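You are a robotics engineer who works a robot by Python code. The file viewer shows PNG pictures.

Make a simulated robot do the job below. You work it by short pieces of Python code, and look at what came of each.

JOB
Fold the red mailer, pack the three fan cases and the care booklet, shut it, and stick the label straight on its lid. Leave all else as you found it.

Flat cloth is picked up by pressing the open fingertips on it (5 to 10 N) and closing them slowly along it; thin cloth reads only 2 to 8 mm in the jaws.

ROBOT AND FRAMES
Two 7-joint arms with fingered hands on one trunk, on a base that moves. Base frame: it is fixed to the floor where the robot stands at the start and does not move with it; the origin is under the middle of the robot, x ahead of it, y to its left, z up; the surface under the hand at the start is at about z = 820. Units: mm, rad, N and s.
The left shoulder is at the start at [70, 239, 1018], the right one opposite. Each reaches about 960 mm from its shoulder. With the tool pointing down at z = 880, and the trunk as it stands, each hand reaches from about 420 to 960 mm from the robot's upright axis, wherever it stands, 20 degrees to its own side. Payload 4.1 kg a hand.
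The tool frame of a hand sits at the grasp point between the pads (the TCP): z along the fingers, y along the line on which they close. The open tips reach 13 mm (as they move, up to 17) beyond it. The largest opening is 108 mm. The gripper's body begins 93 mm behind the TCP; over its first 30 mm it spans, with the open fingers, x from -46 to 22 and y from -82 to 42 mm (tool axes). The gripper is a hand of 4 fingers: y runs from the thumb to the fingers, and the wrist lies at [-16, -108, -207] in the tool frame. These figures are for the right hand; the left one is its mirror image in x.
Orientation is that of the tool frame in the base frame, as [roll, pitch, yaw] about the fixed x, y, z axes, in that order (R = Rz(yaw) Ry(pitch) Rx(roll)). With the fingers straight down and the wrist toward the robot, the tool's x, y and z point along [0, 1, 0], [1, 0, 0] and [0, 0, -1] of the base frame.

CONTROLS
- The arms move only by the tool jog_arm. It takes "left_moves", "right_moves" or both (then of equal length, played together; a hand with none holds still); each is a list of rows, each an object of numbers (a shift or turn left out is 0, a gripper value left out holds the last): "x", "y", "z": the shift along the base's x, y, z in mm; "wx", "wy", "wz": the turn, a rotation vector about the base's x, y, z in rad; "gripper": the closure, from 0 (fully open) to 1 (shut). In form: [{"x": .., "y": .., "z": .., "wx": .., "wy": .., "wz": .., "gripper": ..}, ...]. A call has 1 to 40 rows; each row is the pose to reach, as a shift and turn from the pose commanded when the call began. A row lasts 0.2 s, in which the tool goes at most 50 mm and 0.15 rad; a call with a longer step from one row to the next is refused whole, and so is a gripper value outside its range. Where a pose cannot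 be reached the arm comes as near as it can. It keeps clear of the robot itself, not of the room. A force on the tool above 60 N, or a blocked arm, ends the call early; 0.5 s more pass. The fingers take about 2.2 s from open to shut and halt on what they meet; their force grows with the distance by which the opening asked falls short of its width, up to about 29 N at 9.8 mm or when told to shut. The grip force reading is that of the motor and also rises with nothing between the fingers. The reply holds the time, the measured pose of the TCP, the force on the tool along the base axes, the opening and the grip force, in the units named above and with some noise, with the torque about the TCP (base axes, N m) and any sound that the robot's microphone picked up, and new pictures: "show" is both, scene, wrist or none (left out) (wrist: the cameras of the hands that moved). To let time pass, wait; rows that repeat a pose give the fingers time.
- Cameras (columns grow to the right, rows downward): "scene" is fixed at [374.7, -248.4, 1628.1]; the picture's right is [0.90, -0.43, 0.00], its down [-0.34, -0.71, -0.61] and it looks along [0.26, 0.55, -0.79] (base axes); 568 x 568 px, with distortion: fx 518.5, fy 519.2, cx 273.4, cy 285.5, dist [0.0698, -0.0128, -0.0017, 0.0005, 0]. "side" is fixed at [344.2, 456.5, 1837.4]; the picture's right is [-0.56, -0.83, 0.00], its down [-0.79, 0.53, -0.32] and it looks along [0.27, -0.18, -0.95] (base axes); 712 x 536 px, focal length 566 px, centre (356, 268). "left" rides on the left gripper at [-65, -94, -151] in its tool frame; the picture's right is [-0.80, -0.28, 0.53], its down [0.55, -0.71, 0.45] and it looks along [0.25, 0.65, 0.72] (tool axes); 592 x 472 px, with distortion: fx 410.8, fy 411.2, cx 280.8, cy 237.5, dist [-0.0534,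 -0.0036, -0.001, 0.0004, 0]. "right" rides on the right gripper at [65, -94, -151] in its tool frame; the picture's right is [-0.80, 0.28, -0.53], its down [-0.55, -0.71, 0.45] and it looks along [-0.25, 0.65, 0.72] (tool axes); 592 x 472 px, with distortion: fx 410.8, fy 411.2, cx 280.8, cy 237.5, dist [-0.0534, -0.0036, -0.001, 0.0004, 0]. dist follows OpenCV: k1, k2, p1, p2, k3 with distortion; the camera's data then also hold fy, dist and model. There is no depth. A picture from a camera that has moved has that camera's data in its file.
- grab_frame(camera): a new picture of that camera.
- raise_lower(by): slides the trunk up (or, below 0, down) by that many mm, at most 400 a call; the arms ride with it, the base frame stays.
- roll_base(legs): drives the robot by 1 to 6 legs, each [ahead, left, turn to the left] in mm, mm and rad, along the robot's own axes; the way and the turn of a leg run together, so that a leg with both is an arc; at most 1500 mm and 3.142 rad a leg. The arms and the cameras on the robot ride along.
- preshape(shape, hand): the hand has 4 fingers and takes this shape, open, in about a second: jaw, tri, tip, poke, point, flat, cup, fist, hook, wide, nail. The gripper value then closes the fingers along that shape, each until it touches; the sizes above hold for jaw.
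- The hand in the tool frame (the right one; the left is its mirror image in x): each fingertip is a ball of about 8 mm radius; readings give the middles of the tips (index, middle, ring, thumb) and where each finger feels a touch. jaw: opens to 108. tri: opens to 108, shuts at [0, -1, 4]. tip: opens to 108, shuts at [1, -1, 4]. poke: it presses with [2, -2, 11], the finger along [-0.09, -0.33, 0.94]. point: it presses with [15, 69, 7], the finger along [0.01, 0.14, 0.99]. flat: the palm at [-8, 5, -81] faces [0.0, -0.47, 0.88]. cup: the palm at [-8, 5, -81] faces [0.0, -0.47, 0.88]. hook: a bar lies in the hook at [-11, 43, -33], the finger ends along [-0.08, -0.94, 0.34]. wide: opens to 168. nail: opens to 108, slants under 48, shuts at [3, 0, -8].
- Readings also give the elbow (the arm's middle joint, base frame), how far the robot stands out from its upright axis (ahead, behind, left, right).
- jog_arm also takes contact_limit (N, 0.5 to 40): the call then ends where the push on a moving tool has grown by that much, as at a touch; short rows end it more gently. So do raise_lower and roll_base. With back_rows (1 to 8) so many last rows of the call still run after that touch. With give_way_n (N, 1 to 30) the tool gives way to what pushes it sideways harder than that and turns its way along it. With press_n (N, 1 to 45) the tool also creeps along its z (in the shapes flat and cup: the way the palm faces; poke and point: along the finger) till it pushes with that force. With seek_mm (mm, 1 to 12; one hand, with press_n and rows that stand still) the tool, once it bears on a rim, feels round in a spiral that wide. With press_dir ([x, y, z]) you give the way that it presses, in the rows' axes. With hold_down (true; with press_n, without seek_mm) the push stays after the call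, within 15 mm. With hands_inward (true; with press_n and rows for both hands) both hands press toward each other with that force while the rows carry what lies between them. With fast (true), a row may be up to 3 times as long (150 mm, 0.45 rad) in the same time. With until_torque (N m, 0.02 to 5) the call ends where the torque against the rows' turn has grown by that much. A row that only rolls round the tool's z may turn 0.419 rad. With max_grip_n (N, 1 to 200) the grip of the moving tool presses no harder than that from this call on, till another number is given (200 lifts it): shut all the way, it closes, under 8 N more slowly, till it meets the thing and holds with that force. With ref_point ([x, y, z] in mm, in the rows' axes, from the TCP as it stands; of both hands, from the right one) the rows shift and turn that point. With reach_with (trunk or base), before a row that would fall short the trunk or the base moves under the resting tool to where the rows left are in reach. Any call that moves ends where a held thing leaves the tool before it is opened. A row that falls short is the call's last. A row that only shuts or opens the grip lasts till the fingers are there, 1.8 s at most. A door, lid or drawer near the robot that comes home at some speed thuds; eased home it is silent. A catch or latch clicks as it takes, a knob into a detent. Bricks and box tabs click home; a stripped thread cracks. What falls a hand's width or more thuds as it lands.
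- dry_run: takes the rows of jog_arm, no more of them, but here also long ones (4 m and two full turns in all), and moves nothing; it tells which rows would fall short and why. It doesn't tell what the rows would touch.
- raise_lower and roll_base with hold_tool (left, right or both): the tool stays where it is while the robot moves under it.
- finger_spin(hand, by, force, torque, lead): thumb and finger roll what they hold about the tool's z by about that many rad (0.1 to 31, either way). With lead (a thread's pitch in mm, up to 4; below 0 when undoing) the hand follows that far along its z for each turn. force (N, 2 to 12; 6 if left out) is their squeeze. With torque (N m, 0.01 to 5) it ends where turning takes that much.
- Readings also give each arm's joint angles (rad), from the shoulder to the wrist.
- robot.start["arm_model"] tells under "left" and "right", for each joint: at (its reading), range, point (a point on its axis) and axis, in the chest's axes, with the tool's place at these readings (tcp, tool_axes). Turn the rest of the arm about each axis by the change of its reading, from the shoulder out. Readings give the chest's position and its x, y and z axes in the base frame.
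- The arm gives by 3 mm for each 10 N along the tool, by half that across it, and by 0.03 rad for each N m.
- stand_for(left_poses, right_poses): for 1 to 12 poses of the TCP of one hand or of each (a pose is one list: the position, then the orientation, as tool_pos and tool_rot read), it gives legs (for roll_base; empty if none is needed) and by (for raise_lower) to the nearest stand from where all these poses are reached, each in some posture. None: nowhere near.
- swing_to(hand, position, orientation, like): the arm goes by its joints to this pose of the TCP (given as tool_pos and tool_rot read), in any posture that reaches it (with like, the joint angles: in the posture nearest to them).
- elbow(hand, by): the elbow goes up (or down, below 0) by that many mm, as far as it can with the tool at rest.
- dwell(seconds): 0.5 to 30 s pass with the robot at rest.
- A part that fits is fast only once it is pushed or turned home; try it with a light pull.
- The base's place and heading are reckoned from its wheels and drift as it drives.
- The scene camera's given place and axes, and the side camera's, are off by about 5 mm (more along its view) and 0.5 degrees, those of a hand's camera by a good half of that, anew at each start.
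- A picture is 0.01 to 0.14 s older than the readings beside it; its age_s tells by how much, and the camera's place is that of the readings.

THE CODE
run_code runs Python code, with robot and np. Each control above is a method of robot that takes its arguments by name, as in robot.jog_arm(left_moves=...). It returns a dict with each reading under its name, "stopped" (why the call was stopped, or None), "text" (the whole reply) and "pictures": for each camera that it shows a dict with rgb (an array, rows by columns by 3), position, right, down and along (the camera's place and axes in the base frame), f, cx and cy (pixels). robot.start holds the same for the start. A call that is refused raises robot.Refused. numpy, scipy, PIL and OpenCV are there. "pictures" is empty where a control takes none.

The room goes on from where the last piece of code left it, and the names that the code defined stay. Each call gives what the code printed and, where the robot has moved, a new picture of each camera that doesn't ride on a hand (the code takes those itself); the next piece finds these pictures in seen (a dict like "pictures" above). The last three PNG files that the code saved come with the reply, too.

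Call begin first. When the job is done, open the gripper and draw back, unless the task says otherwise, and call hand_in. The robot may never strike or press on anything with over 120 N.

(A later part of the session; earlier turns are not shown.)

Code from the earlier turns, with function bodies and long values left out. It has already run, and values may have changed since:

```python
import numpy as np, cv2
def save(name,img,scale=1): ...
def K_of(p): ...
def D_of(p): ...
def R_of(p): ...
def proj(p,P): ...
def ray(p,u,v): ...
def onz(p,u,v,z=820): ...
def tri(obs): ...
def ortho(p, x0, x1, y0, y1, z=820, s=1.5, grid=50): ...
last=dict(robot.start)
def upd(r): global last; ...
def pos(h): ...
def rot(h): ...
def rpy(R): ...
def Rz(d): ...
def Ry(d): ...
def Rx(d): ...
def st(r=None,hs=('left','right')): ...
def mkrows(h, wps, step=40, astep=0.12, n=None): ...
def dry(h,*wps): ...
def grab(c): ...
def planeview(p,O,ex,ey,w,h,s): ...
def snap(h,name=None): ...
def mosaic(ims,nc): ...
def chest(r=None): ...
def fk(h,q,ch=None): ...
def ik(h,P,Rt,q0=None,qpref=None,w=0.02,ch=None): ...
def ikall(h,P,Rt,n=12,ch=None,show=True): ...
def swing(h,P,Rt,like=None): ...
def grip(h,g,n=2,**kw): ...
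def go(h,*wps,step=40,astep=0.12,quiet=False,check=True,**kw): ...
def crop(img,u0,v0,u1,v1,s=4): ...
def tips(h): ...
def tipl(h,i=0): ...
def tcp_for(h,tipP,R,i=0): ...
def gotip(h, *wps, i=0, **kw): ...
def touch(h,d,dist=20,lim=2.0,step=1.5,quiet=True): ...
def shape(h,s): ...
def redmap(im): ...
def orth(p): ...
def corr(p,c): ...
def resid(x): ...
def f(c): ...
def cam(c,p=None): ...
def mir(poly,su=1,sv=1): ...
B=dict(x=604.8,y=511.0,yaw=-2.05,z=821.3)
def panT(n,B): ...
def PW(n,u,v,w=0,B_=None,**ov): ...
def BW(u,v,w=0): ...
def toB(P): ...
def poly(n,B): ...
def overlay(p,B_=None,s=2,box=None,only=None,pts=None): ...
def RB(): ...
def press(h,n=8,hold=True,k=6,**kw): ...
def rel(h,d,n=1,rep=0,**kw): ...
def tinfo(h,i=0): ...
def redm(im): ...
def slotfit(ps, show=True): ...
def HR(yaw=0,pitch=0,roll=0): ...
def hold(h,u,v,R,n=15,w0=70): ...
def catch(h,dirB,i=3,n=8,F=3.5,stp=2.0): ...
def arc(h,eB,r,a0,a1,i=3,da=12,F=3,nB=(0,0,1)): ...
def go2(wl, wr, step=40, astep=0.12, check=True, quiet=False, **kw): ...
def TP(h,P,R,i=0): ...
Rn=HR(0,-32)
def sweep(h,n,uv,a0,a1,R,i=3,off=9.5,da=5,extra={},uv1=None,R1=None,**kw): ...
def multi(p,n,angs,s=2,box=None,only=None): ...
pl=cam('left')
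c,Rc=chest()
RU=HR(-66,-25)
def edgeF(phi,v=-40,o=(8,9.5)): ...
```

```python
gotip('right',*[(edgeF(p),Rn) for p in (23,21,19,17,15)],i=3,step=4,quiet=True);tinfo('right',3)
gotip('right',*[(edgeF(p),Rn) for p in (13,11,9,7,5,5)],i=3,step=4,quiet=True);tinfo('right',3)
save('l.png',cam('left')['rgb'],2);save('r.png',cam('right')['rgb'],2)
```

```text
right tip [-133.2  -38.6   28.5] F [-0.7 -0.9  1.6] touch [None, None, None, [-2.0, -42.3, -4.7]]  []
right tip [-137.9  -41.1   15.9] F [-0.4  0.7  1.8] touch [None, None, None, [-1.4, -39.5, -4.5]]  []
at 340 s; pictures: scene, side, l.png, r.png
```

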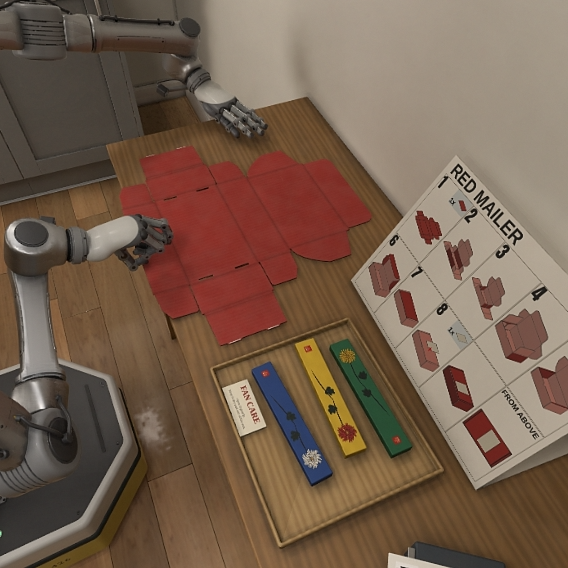

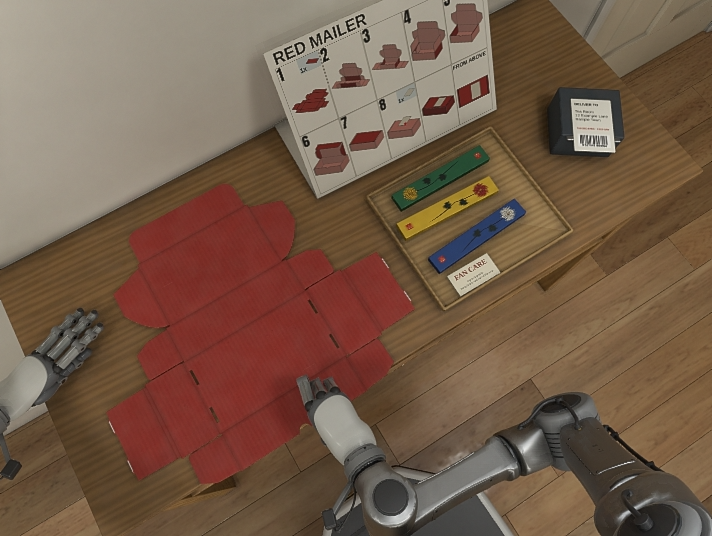

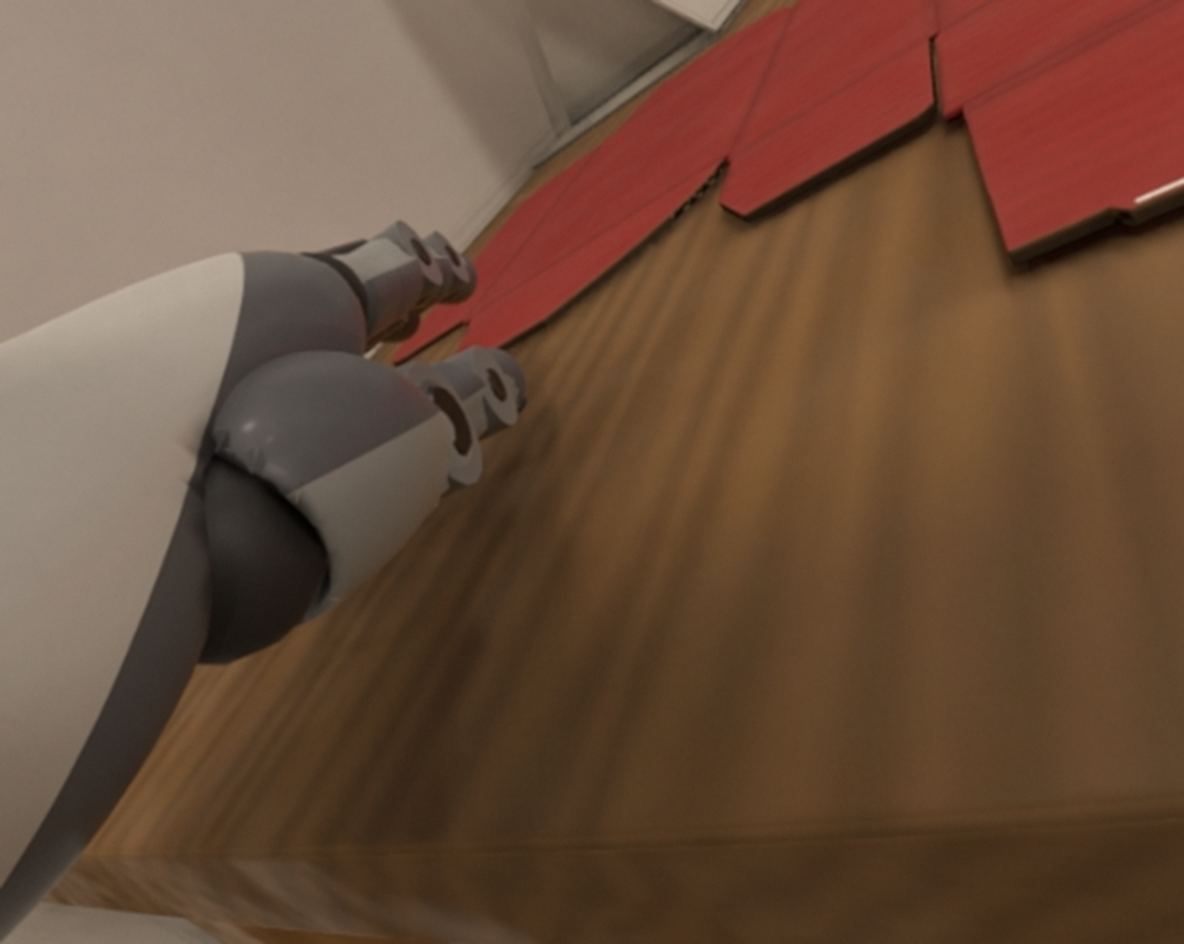

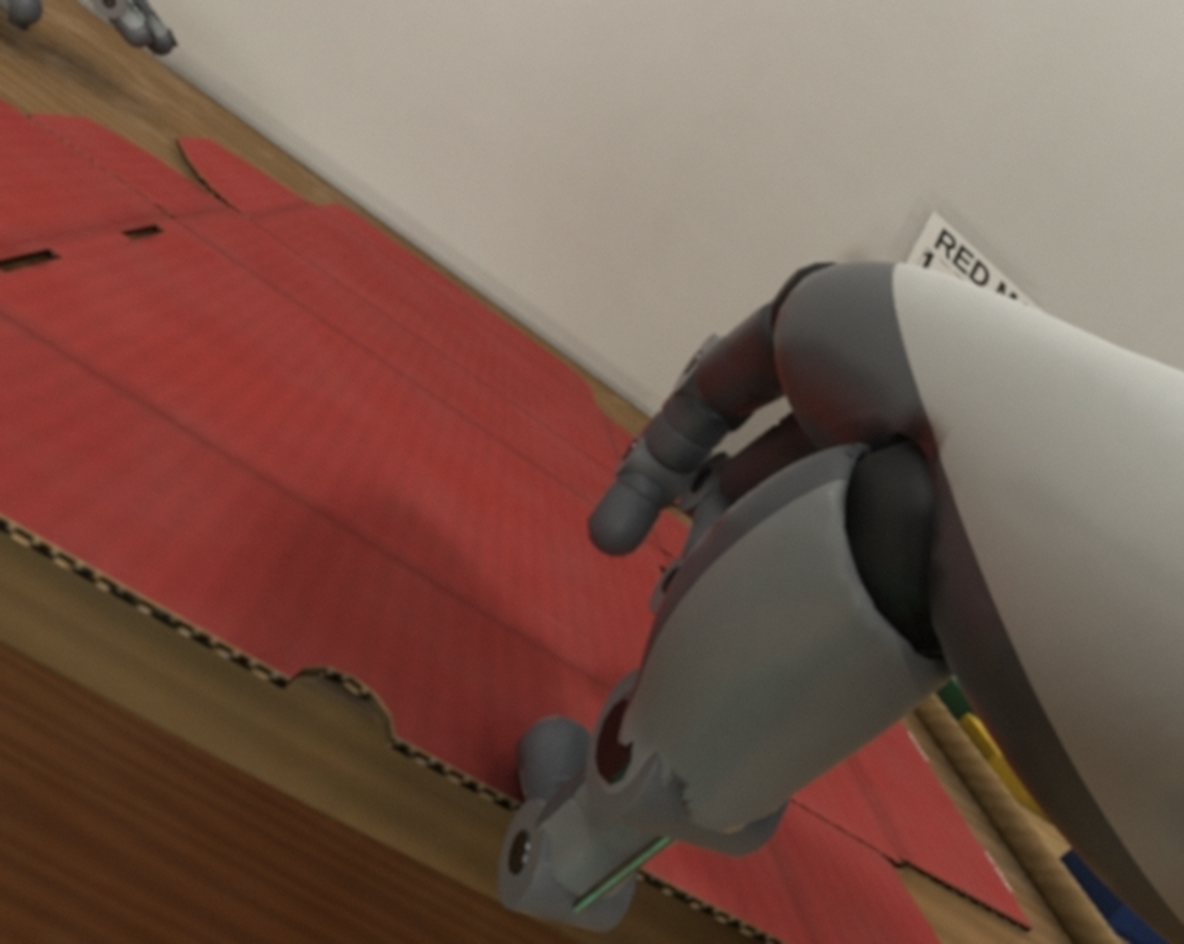

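```python
gotip('right',*[(edgeF(p),Rn) for p in (10,20,30,40,50)],(BW(-170,-40,75),Rn),i=3,step=12,quiet=True);tinfo('right',3)
RU=HR(-78,-12)
gotip('left',(BW(170,235,60),RU),(BW(160,225,16),RU),i=1,step=20,quiet=True);print(toB(tips('left')).round())
pl=cam('left');pr=cam('right');sdv=cam('side');slotfit([sdv,cam('scene')])
save('l.png',multi(pl,'front',[10,20,30,40]));save('r.png',multi(pr,'front',[10,20,30,40]))
```

```text
right tip [-170.1  -39.4   75.3] F [-0.   0.5  0.4] touch None  []
[[135. 231.  20.]
 [160. 223.  16.]
 [182. 239.  19.]
 [124. 281.  11.]]
fit [575.62 507.69  -1.58] 983
at 345 s; pictures: scene, side, l.png, r.png
```

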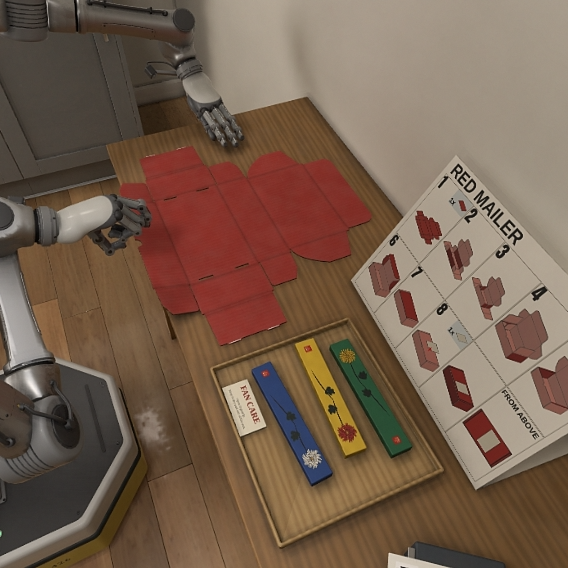

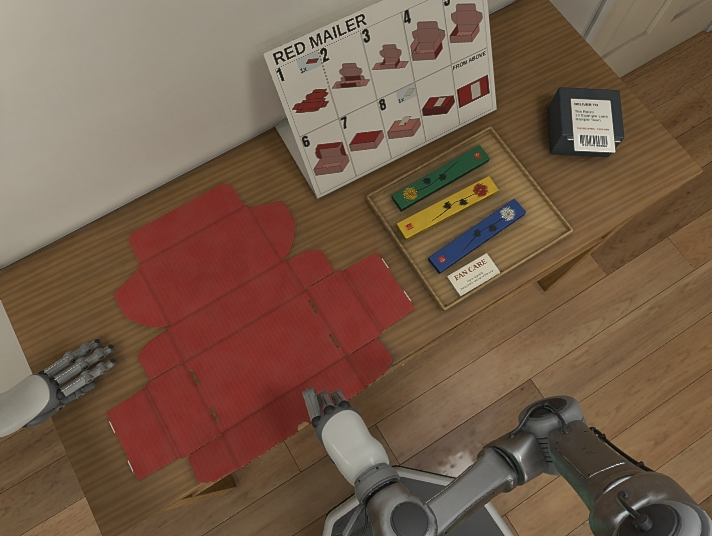

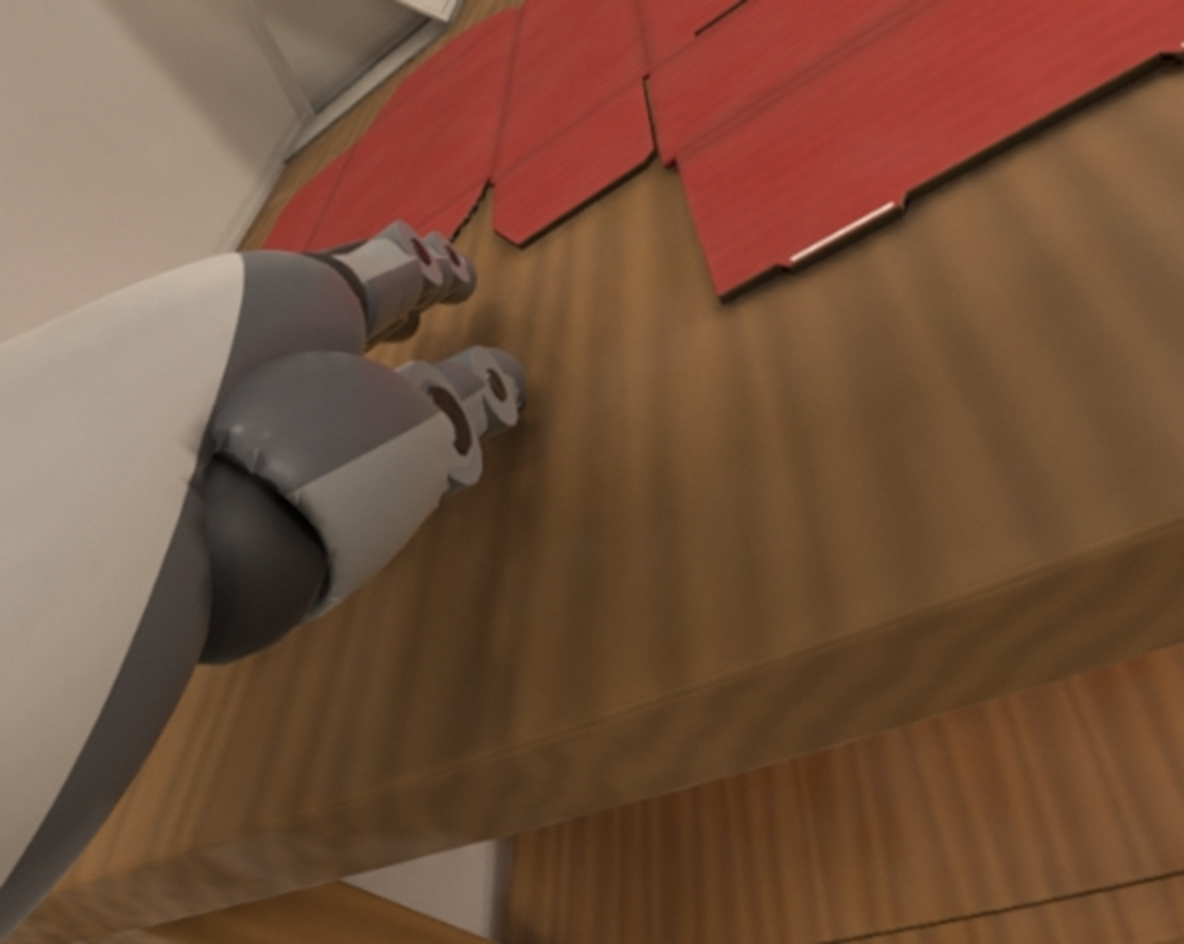

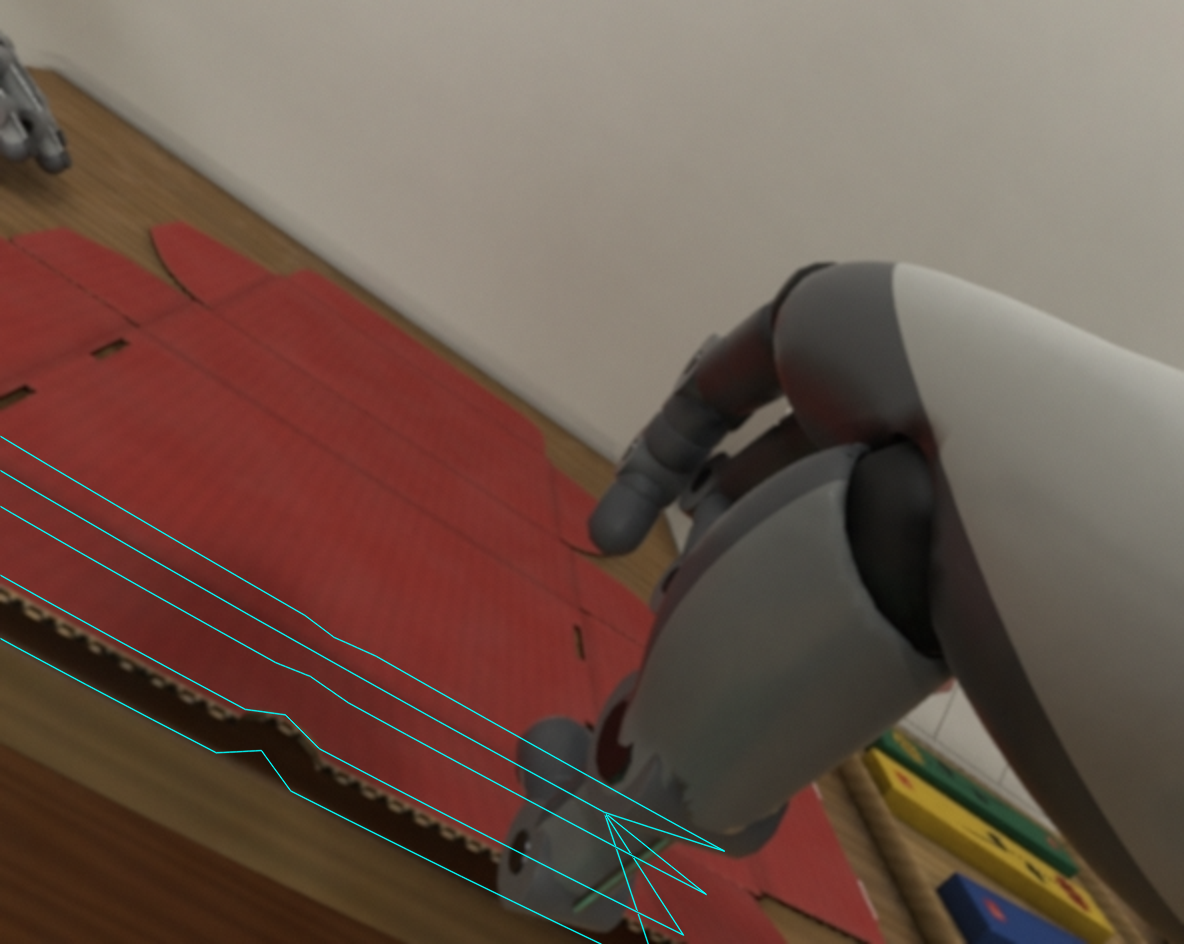

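```python
B['front']=18
go('right',(pos('right')+[-25,0,30],None),quiet=True)
shape('right','jaw');grip('right',0.78);upd(robot.dwell(seconds=0.5));print(last['right_fingertips'],last['right_finger_gap'])
RP=HR(0,-58)
Pp=PW('front',-71.5-63,-32,0)
ax=RP.apply([0,0,1.])
for P in (Pp-35*ax,Pp-3*ax,Pp+[40,0,170]):
    q,e,a,pts=ik('right',P,RP);print(q.round(2),round(e,1),pts[3].round(),pts[5].round())
go('right',(Pp-45*ax+[0,0,20],RP),(Pp-40*ax-[0,0,14],RP),step=20)
print(toB(tips('right')).round(1))
save('r.png',overlay(cam('right')))
```

```text
[[8.5, 20.6, 4.5], [-10.6, 20.9, 4.2], [-27.6, 21.2, 0.6], [-0.6, -19.8, 2.5]] 24.4
[-0.12  0.31 -1.13  1.87 -1.65 -1.14  1.64] 0.0 [ 39. 171. 854.] [181. 470. 877.]
[-0.06  0.31 -1.1   1.8  -1.62 -1.13  1.7 ] 0.0 [ 62. 172. 852.] [208. 470. 860.]
[ 0.07  0.16 -1.02  2.16 -1.29 -1.15  1.08] 0.0 [116. 227. 845.] [ 250.  469. 1029.]
t 353.3 stopped: None sound: []
  right [410.3 479.2 848.3] [121.8  -0.3  88.2] F [-1.2, 0.5, 1.3] gap 24.4 gf 0.1
[[-149.8  -24.7   42.2]
 [-149.9  -43.8   42.5]
 [-153.6  -59.8   43.9]
 [-172.8  -33.5    8.8]]
at 353 s; pictures: scene, side, r.png
```

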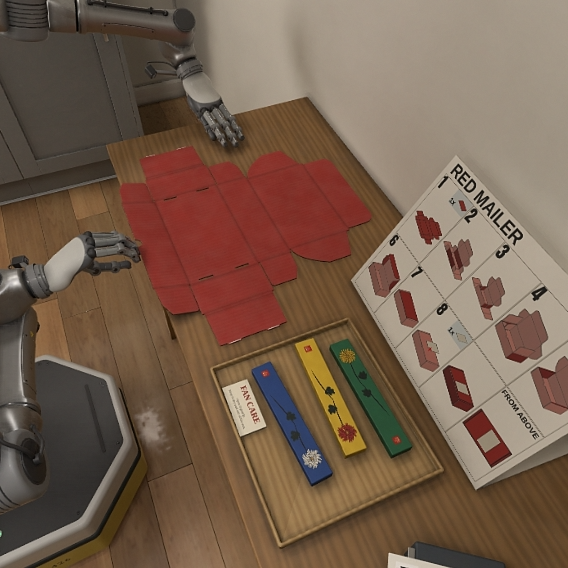

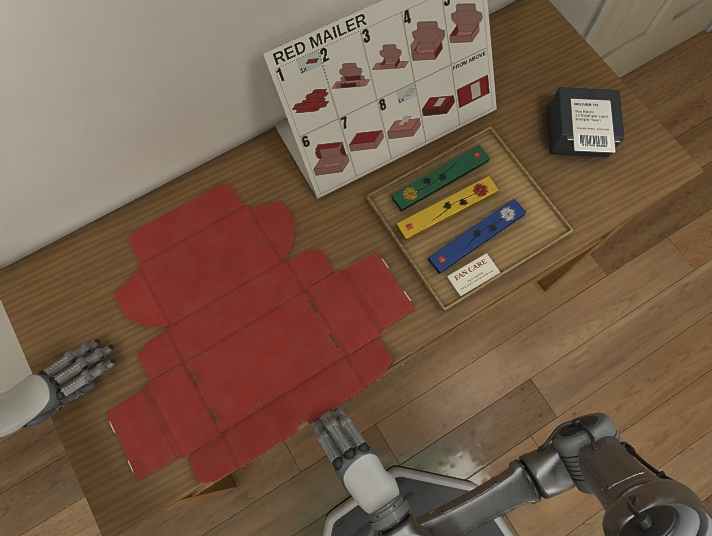

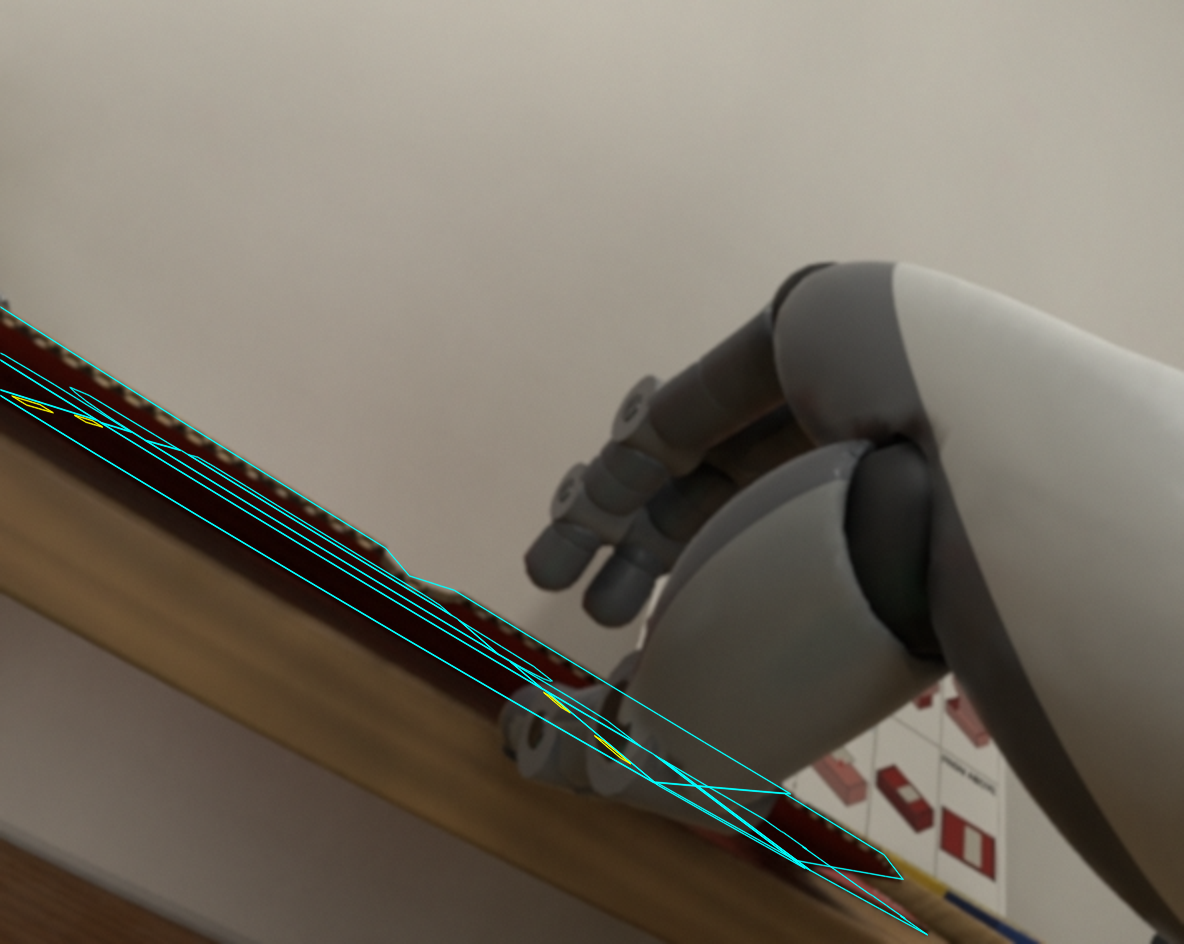

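```python
rel('right',RB().apply([39,0,2]),n=8,rep=1,contact_limit=4);tinfo('right',3)
grip('right',1.0,n=3,max_grip_n=14);st(last,('right',));tinfo('right',3)
p0=pos('right')
def liftP(w): return p0+RB().apply([470-np.sqrt(470**2-w**2)+0.05*w,0,w])
go('right',*[(liftP(w),RP) for w in (20,40,60,80,100,120,140)],step=12);tinfo('right',3)
save('l.png',cam('left')['rgb'],2);save('r.png',cam('right')['rgb'],2)
```

```text
right tip [-134.4  -34.7   11. ] F [ 0.1 -0.1  0.5] touch None  []
t 357.5 stopped: None sound: []
  right [448.6 477.3 850.6] [121.9  -0.3  88.2] F [0.0, -0.2, 0.8] gap 0.0 gf 14.2
right tip [-130.6  -33.3   16.4] F [ 0.  -0.2  0.8] touch [[8.6, -3.8, 4.7], [-9.3, -3.1, 3.9], [-27.6, -3.8, 1.0], [0.0, -7.5, 1.3]]  []
t 360.8 stopped: None sound: []
  right [476.2 477.3 991.1] [121.9   0.1  88.5] F [-0.2, -0.7, -1.3] gap 0.0 gf 14.1
right tip [-103.4  -33.3  158.6] F [-0.2 -0.7 -1.3] touch [[9.6, -3.5, 3.3], [-9.8, -3.9, 2.2], [-28.1, -4.0, -0.1], [0.0, -7.3, 2.5]]  []
at 361 s; pictures: scene, side, l.png, r.png
```

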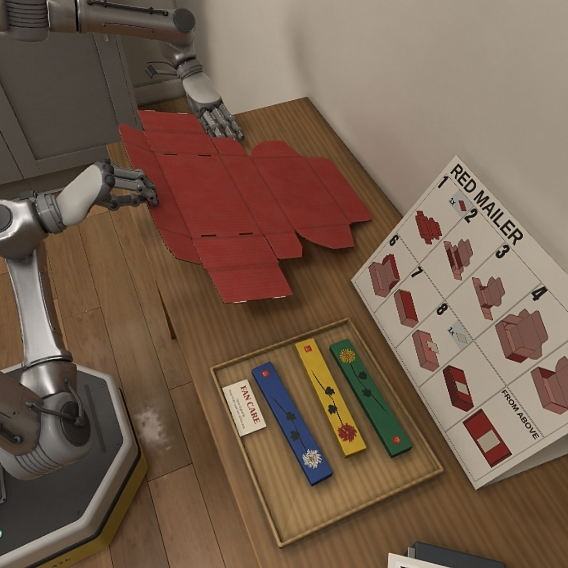

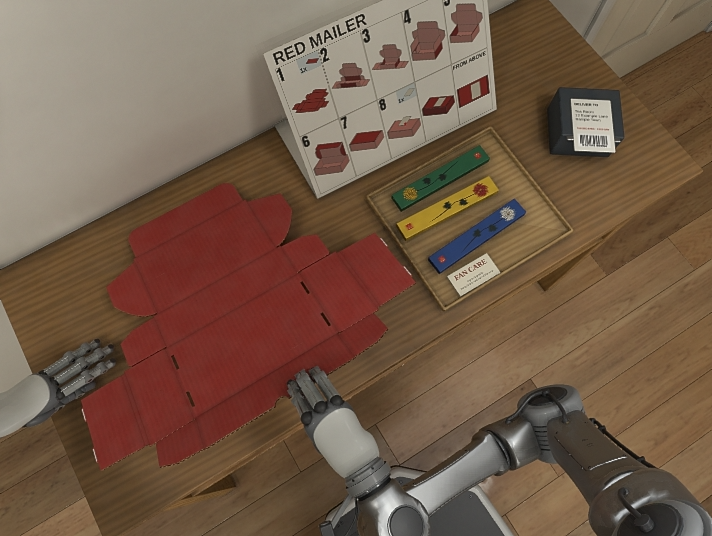

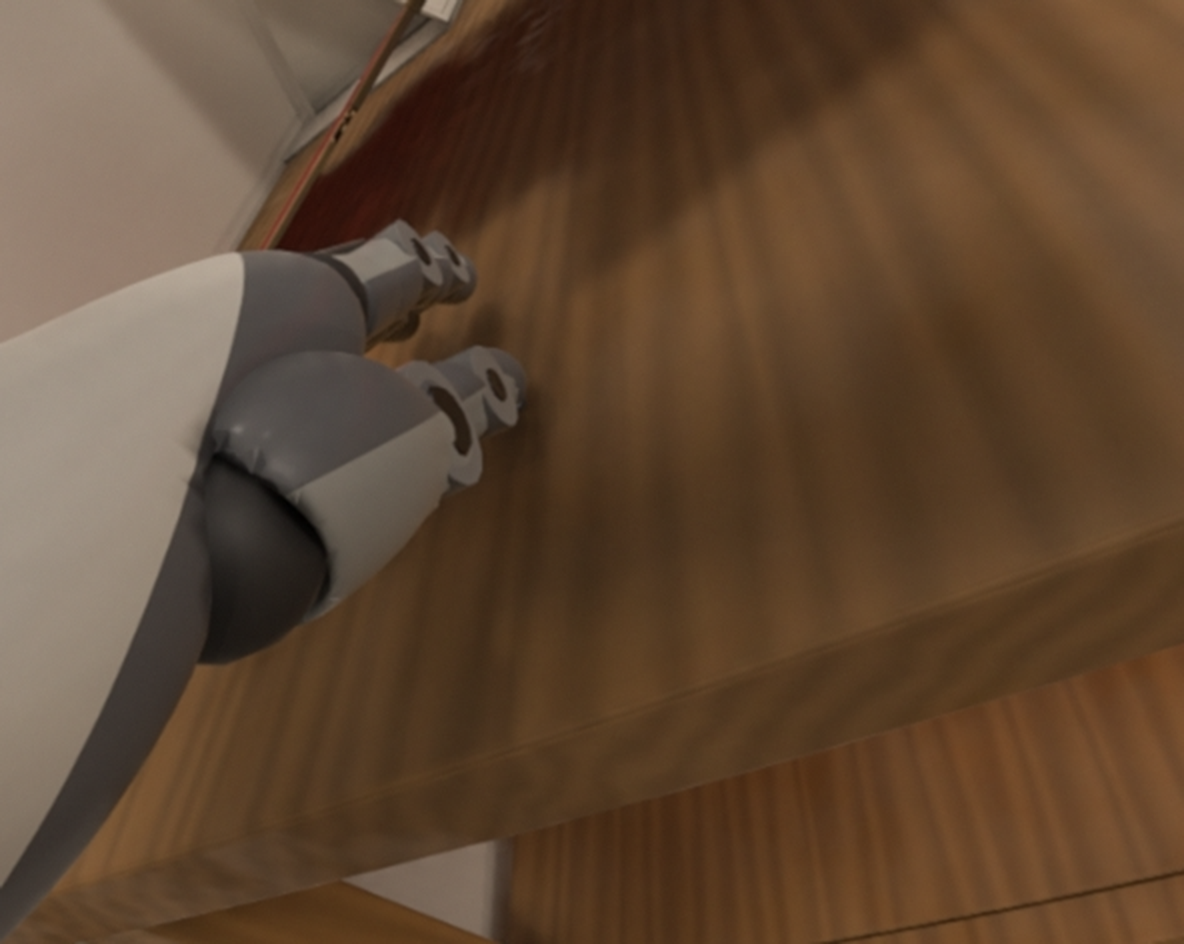

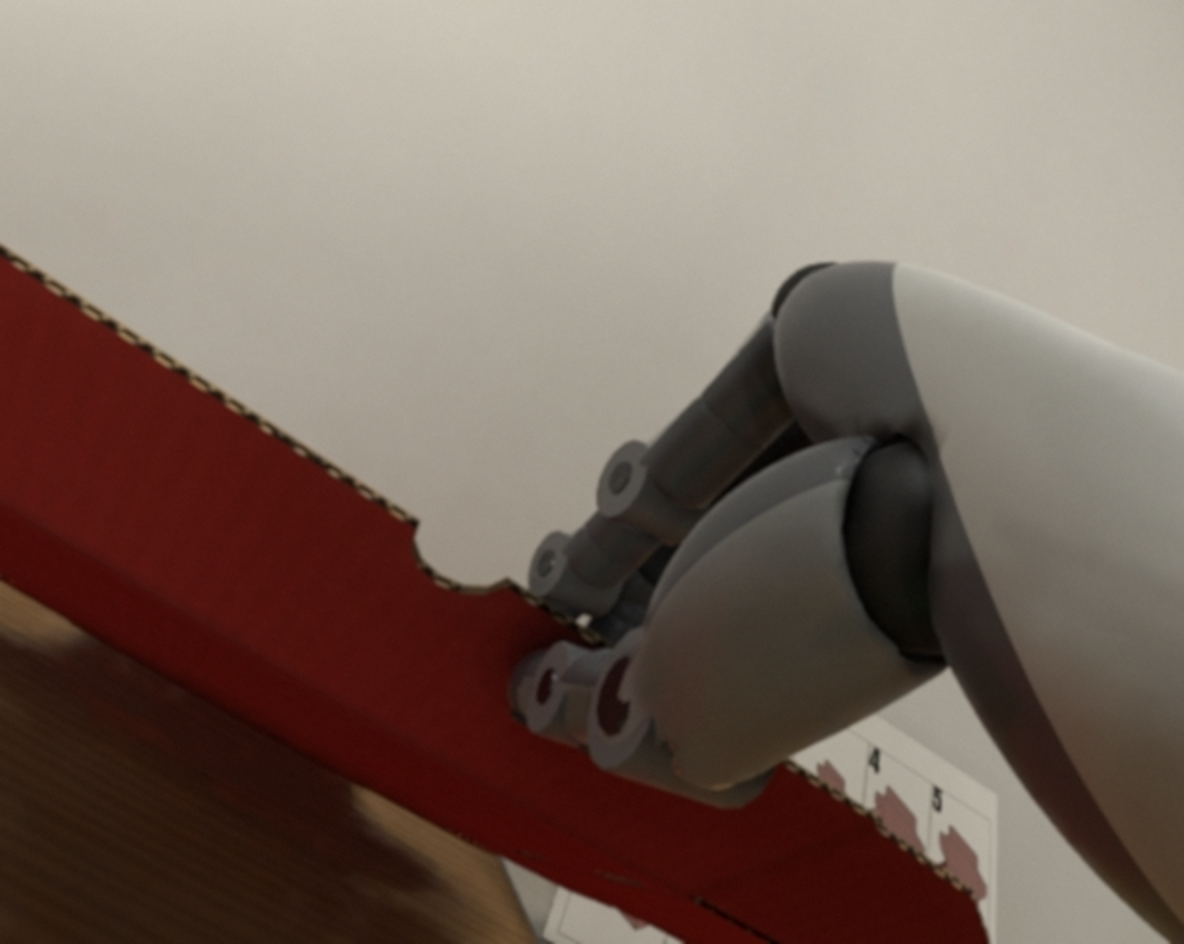

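```python
def onv(p,u_,v_,vv):
    o=toB(p['position']);d=RB().inv().apply(ray(p,u_,v_));return o+d*(vv-o[1])/d[1]
pl=cam('left')
for uv in [(345/2,122/2),(270/2,245/2),(420/2,2)]:
    print(uv,[onv(pl,*uv,vv).round() for vv in(125,155,185)])
sdv=cam('side');scv=cam('scene')
save('s.png',crop(sdv['rgb'],60,160,440,490,3));save('c.png',crop(scv['rgb'],100,90,400,330,4))
```

```text
(172.5, 61.0) [array([174., 125.,  51.]), array([160., 155.,  56.]), array([147., 185.,  61.])]
(135.0, 122.5) [array([236., 125.,  34.]), array([216., 155.,  40.]), array([197., 185.,  47.])]
(210.0, 2) [array([124., 125.,  65.]), array([115., 155.,  68.]), array([107., 185.,  72.])]
at 361 s; pictures: s.png, c.png
```

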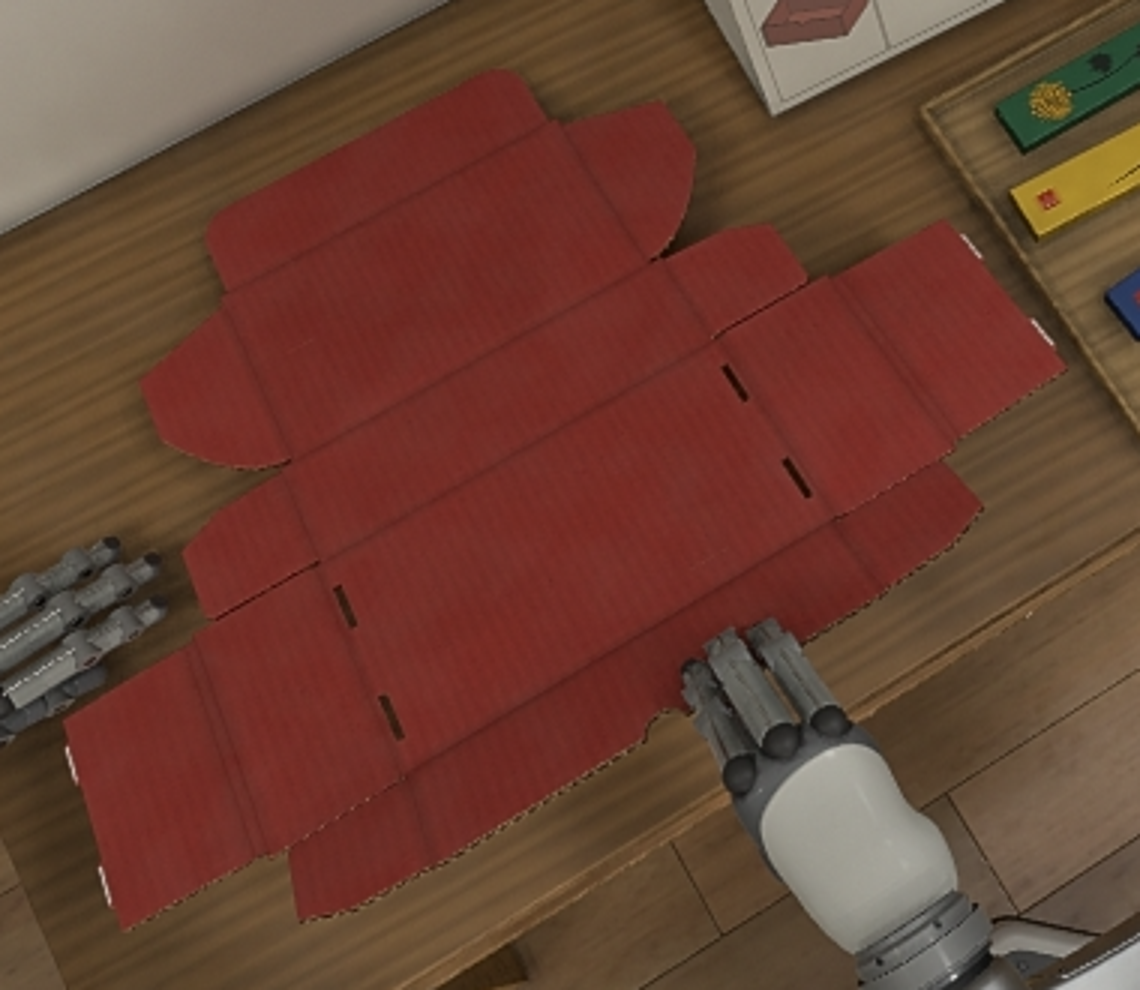

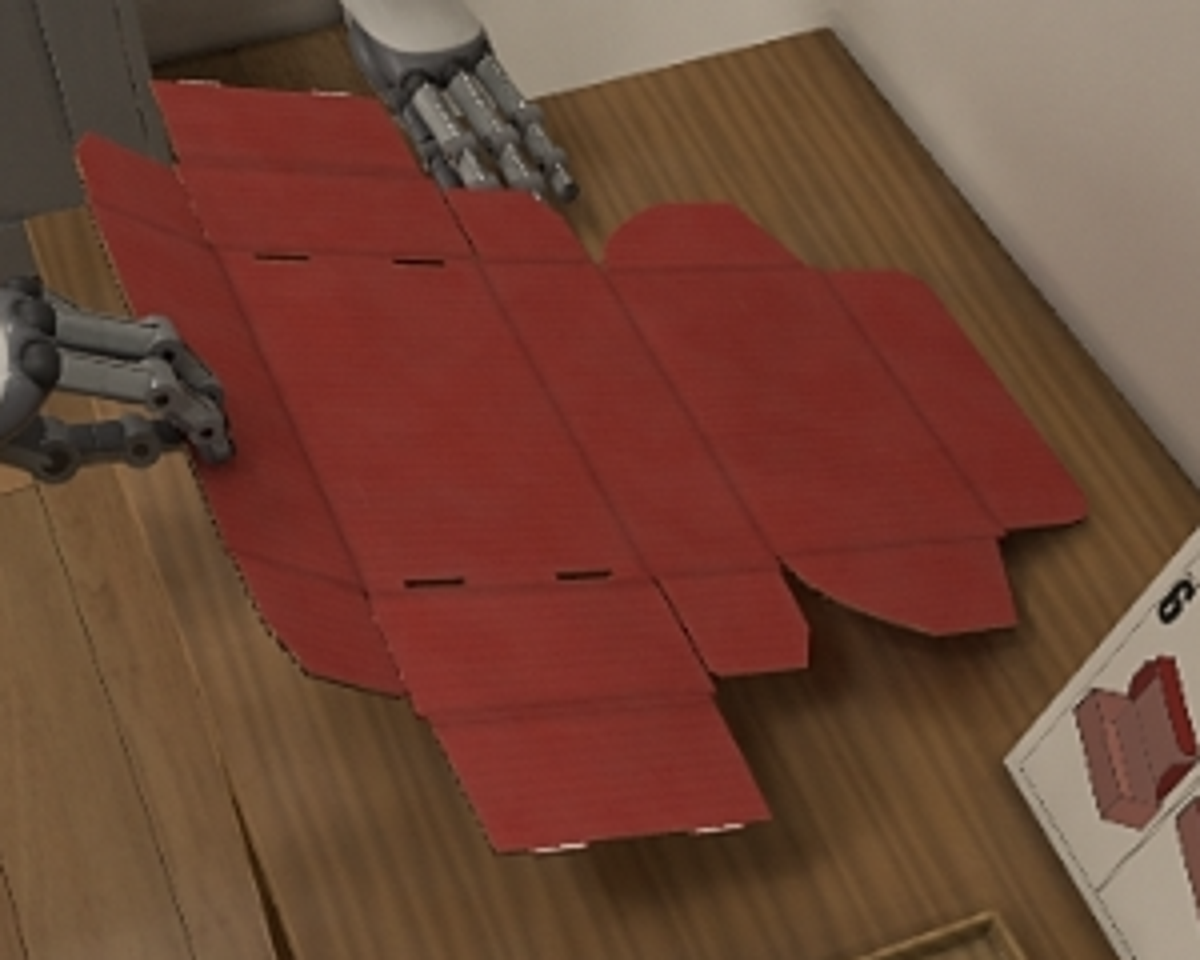

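```python
RU=HR(-75,-14)
gotip('left',(BW(185,190,17),RU),(BW(195,145,18),RU),i=1,step=8,quiet=True);tinfo('left',1)
RU=HR(-72,-22)
gotip('left',(BW(208,105,30),RU),i=1,step=6,astep=0.03,quiet=True);tinfo('left',1)
go('right',*[(liftP(w)+RB().apply([20*(140-w)/134,0,0]),RP) for w in (120,100,80,60,40,20,6)],step=10);tinfo('right',3);tinfo('left',1)
save('l.png',cam('left')['rgb'],2)
```

```text
left tip [195.5 145.   17.4] F [-0.2 -1.1  0.7] touch None  []
left tip [208.1 104.8  29.9] F [ 0.7  0.8 -0.4] touch [None, None, [36.8, 94.0, -50.1], None]  []
t 370.5 stopped: None sound: []
  right [469.5 476.1 856.1] [121.8  -0.1  88.2] F [-0.3, 0.1, 1.1] gap 0.2 gf 14.5
right tip [-109.9  -34.6   21.8] F [-0.3  0.1  1.1] touch [[10.0, -2.9, 5.0], [-9.3, -5.1, 3.5], [-27.7, -6.9, 0.0], [0.5, -7.7, 1.6]]  []
left tip [208.3 105.   29.8] F [ 0.1 -0.1 -0.2] touch [[-14.7, 69.9, -68.9], None, None, None]  []
at 371 s; pictures: scene, side, l.png
```

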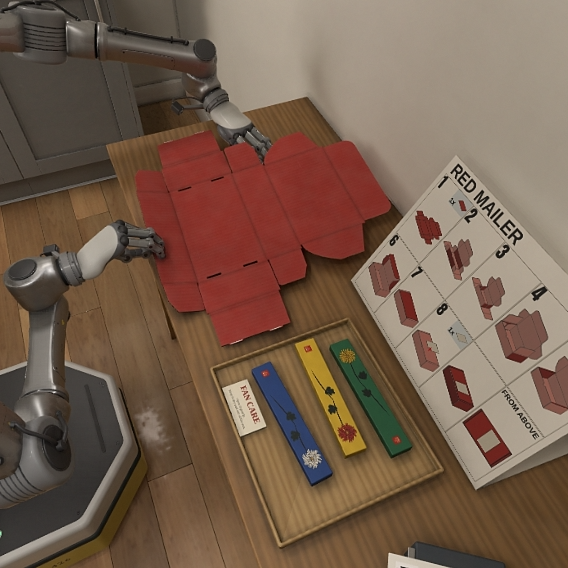

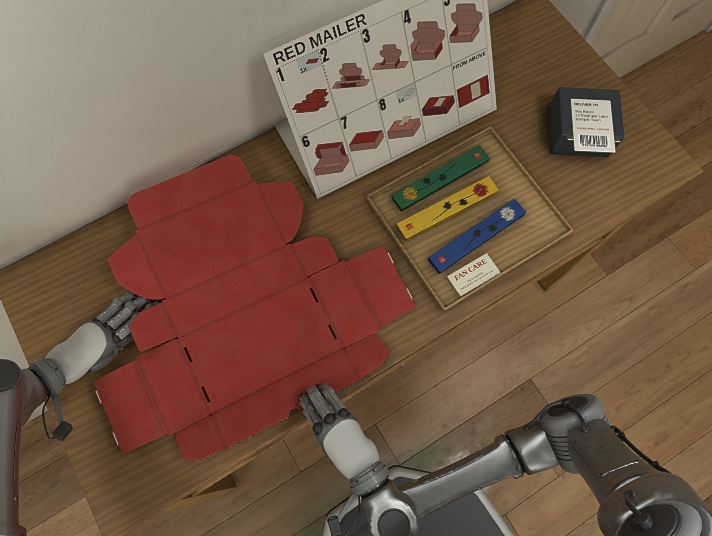

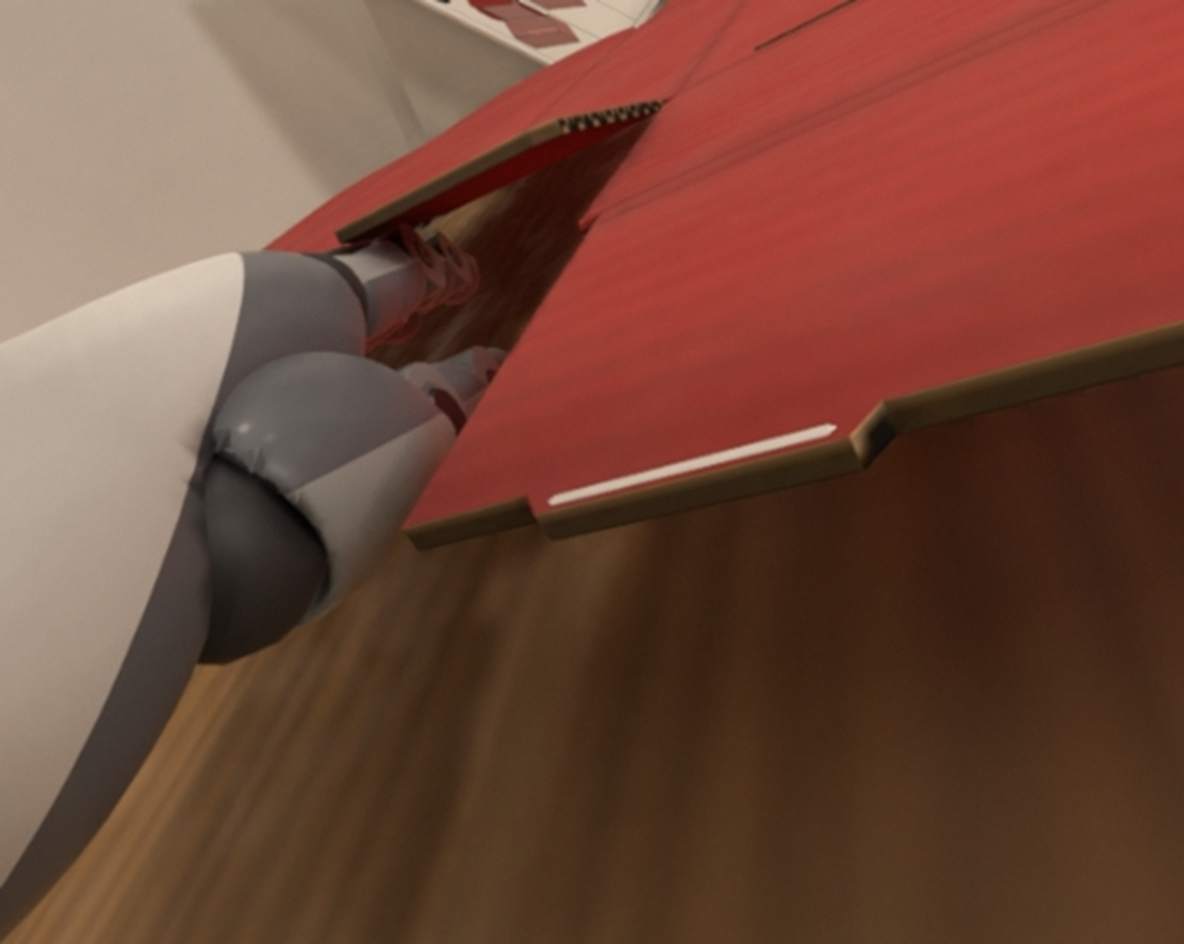

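```python
go('right',(pos('right')+[0,0,-3],None),quiet=True)
grip('right',0.85,n=3);tinfo('right',3)
rel('right',RB().apply([-45,0,8]),n=8)
go('right',(pos('right')+[0,-20,110],HR(10,-35)),quiet=True)
go('right',([560,400,1000],HR(50,0),0.05),quiet=True)
print(last['right_joint angles'],last['right_elbow'])
pr=cam('right');save('r.png',overlay(pr));save('l.png',cam('left')['rgb'],2)
```

```text
right tip [-112.6  -35.    16.5] F [ 0.4 -0.4  1. ] touch None  []
Traceback (most recent call last):
  File "code45", line 6, in <module>
    go('right',([560,400,1000],HR(50,0),0.05),quiet=True)
    ~~^^^^^^^^^^^^^^^^^^^^^^^^^^^^^^^^^^^^^^^^^^^^^^^^^^^
  File "code15", line 8, in go
    raise RuntimeError(d['text'])
RuntimeError: right hand would fall short: row 1, 2, 3, 4, 5, 6, 7, 8 (row 1: joint 4 at its end (1 is at the shoulder); short by 4.0 mm and 0.035 rad; another posture of the arm reaches the last pose; with reach_with the robot looks for a place from which the rows are in reach)
right fingertips at the last pose, as now bent (base frame): [[563.0, 418.0, 994.0], [577.0, 405.0, 995.0], [590.0, 394.0, 999.0], [549.0, 388.0, 996.0]]
at 377 s; pictures: scene, side
```

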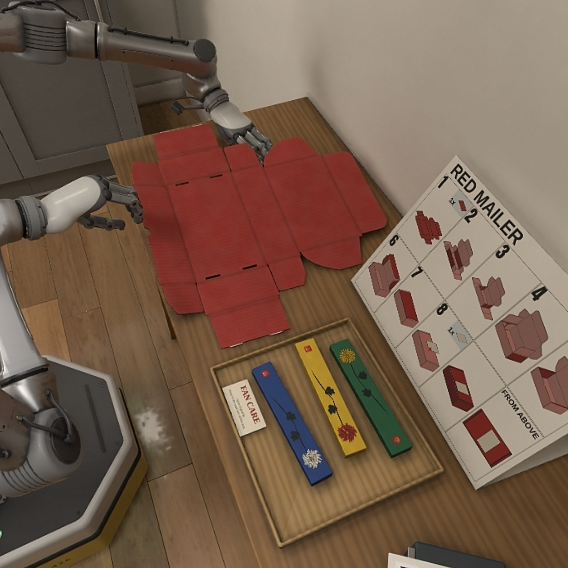

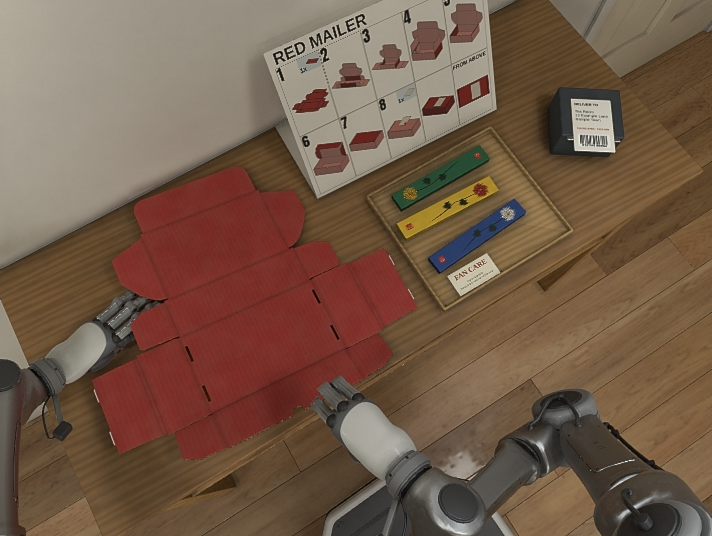

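```python
print(last['right_joint angles'],last['right_elbow'],pos('right'))
for wps in ([([600,470,970],HR(10,-30)),([620,450,960],HR(55,0))],[([620,490,960],HR(0,-20)),([620,470,950],HR(55,0))]):
    dry('right',*wps)
```

```text
[0.264, 0.391, -1.258, 2.492, -0.799, -1.63, 0.991] [186.8, 145.0, 880.0] [425.4 457.4 971.8]
every row is in reach
right fingertips at the last pose, as now bent (base frame): [[622.0, 468.0, 954.0], [637.0, 457.0, 955.0], [651.0, 447.0, 959.0], [610.0, 437.0, 956.0]]
every row is in reach
right fingertips at the last pose, as now bent (base frame): [[622.0, 488.0, 944.0], [637.0, 477.0, 945.0], [651.0, 467.0, 949.0], [610.0, 457.0, 946.0]]
at 377 s; pictures: scene, side
```

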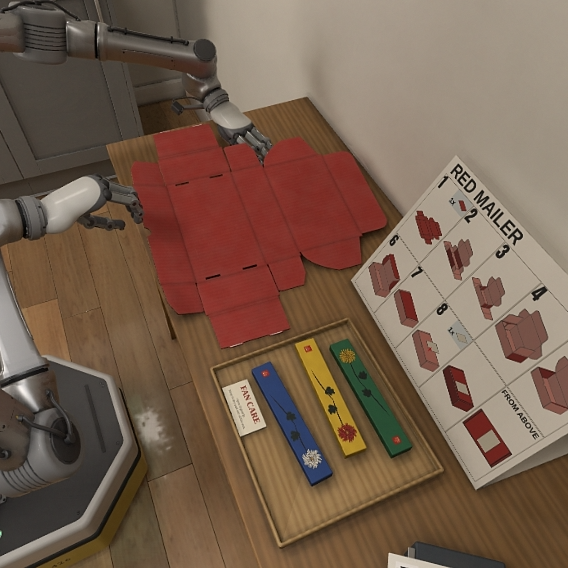

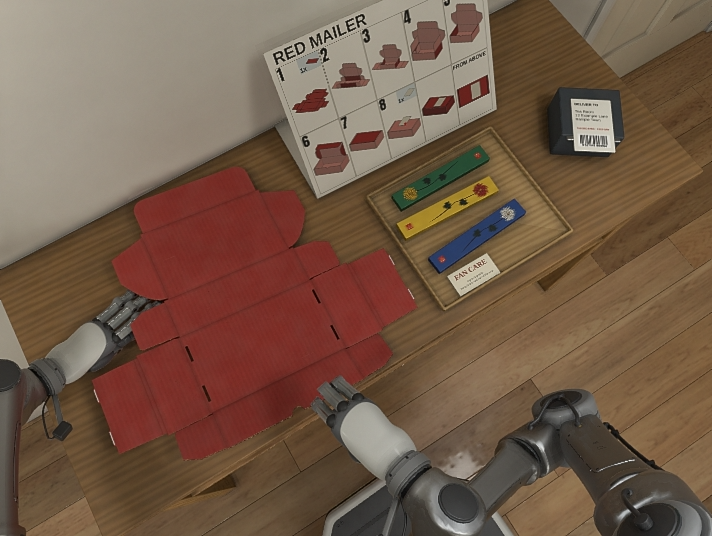

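```python
go('right',([580,470,970],HR(10,-30)));print(last['right_elbow'])
r=upd(robot.elbow(hand='right',by=200));print(r['right_elbow'],r['right_joint angles'])
go('right',([600,430,950],HR(60,0),0.05),max_grip_n=200);print(last['right_elbow'],last['right_joint angles'])
grip('right',0.05)
pr=cam('right');sdv=cam('side');scv=cam('scene')
save('r.png',overlay(pr));save('s.png',crop(sdv['rgb'],60,140,440,490,3))
```

```text
t 377.8 stopped: None sound: []
  right [580.1 467.8 969.7] [149.9   0.3  98.5] F [-0.2, 0.5, 0.8] gap 15.1 gf 0.1
[281.5, 156.2, 919.4]
[413.2, 88.4, 1117.9] [1.096, 0.735, -1.613, 2.264, -0.161, -1.585, 1.794]
t 381.5 stopped: None sound: []
  right [600.6 431.9 949. ] [-180.    -0.1  148.7] F [0.0, 0.0, -0.3] gap 104.1 gf 0.1
[412.8, 75.5, 1336.1] [1.677, 0.958, -2.021, 2.056, 0.876, -0.342, 0.897]
at 382 s; pictures: scene, side, r.png, s.png
```

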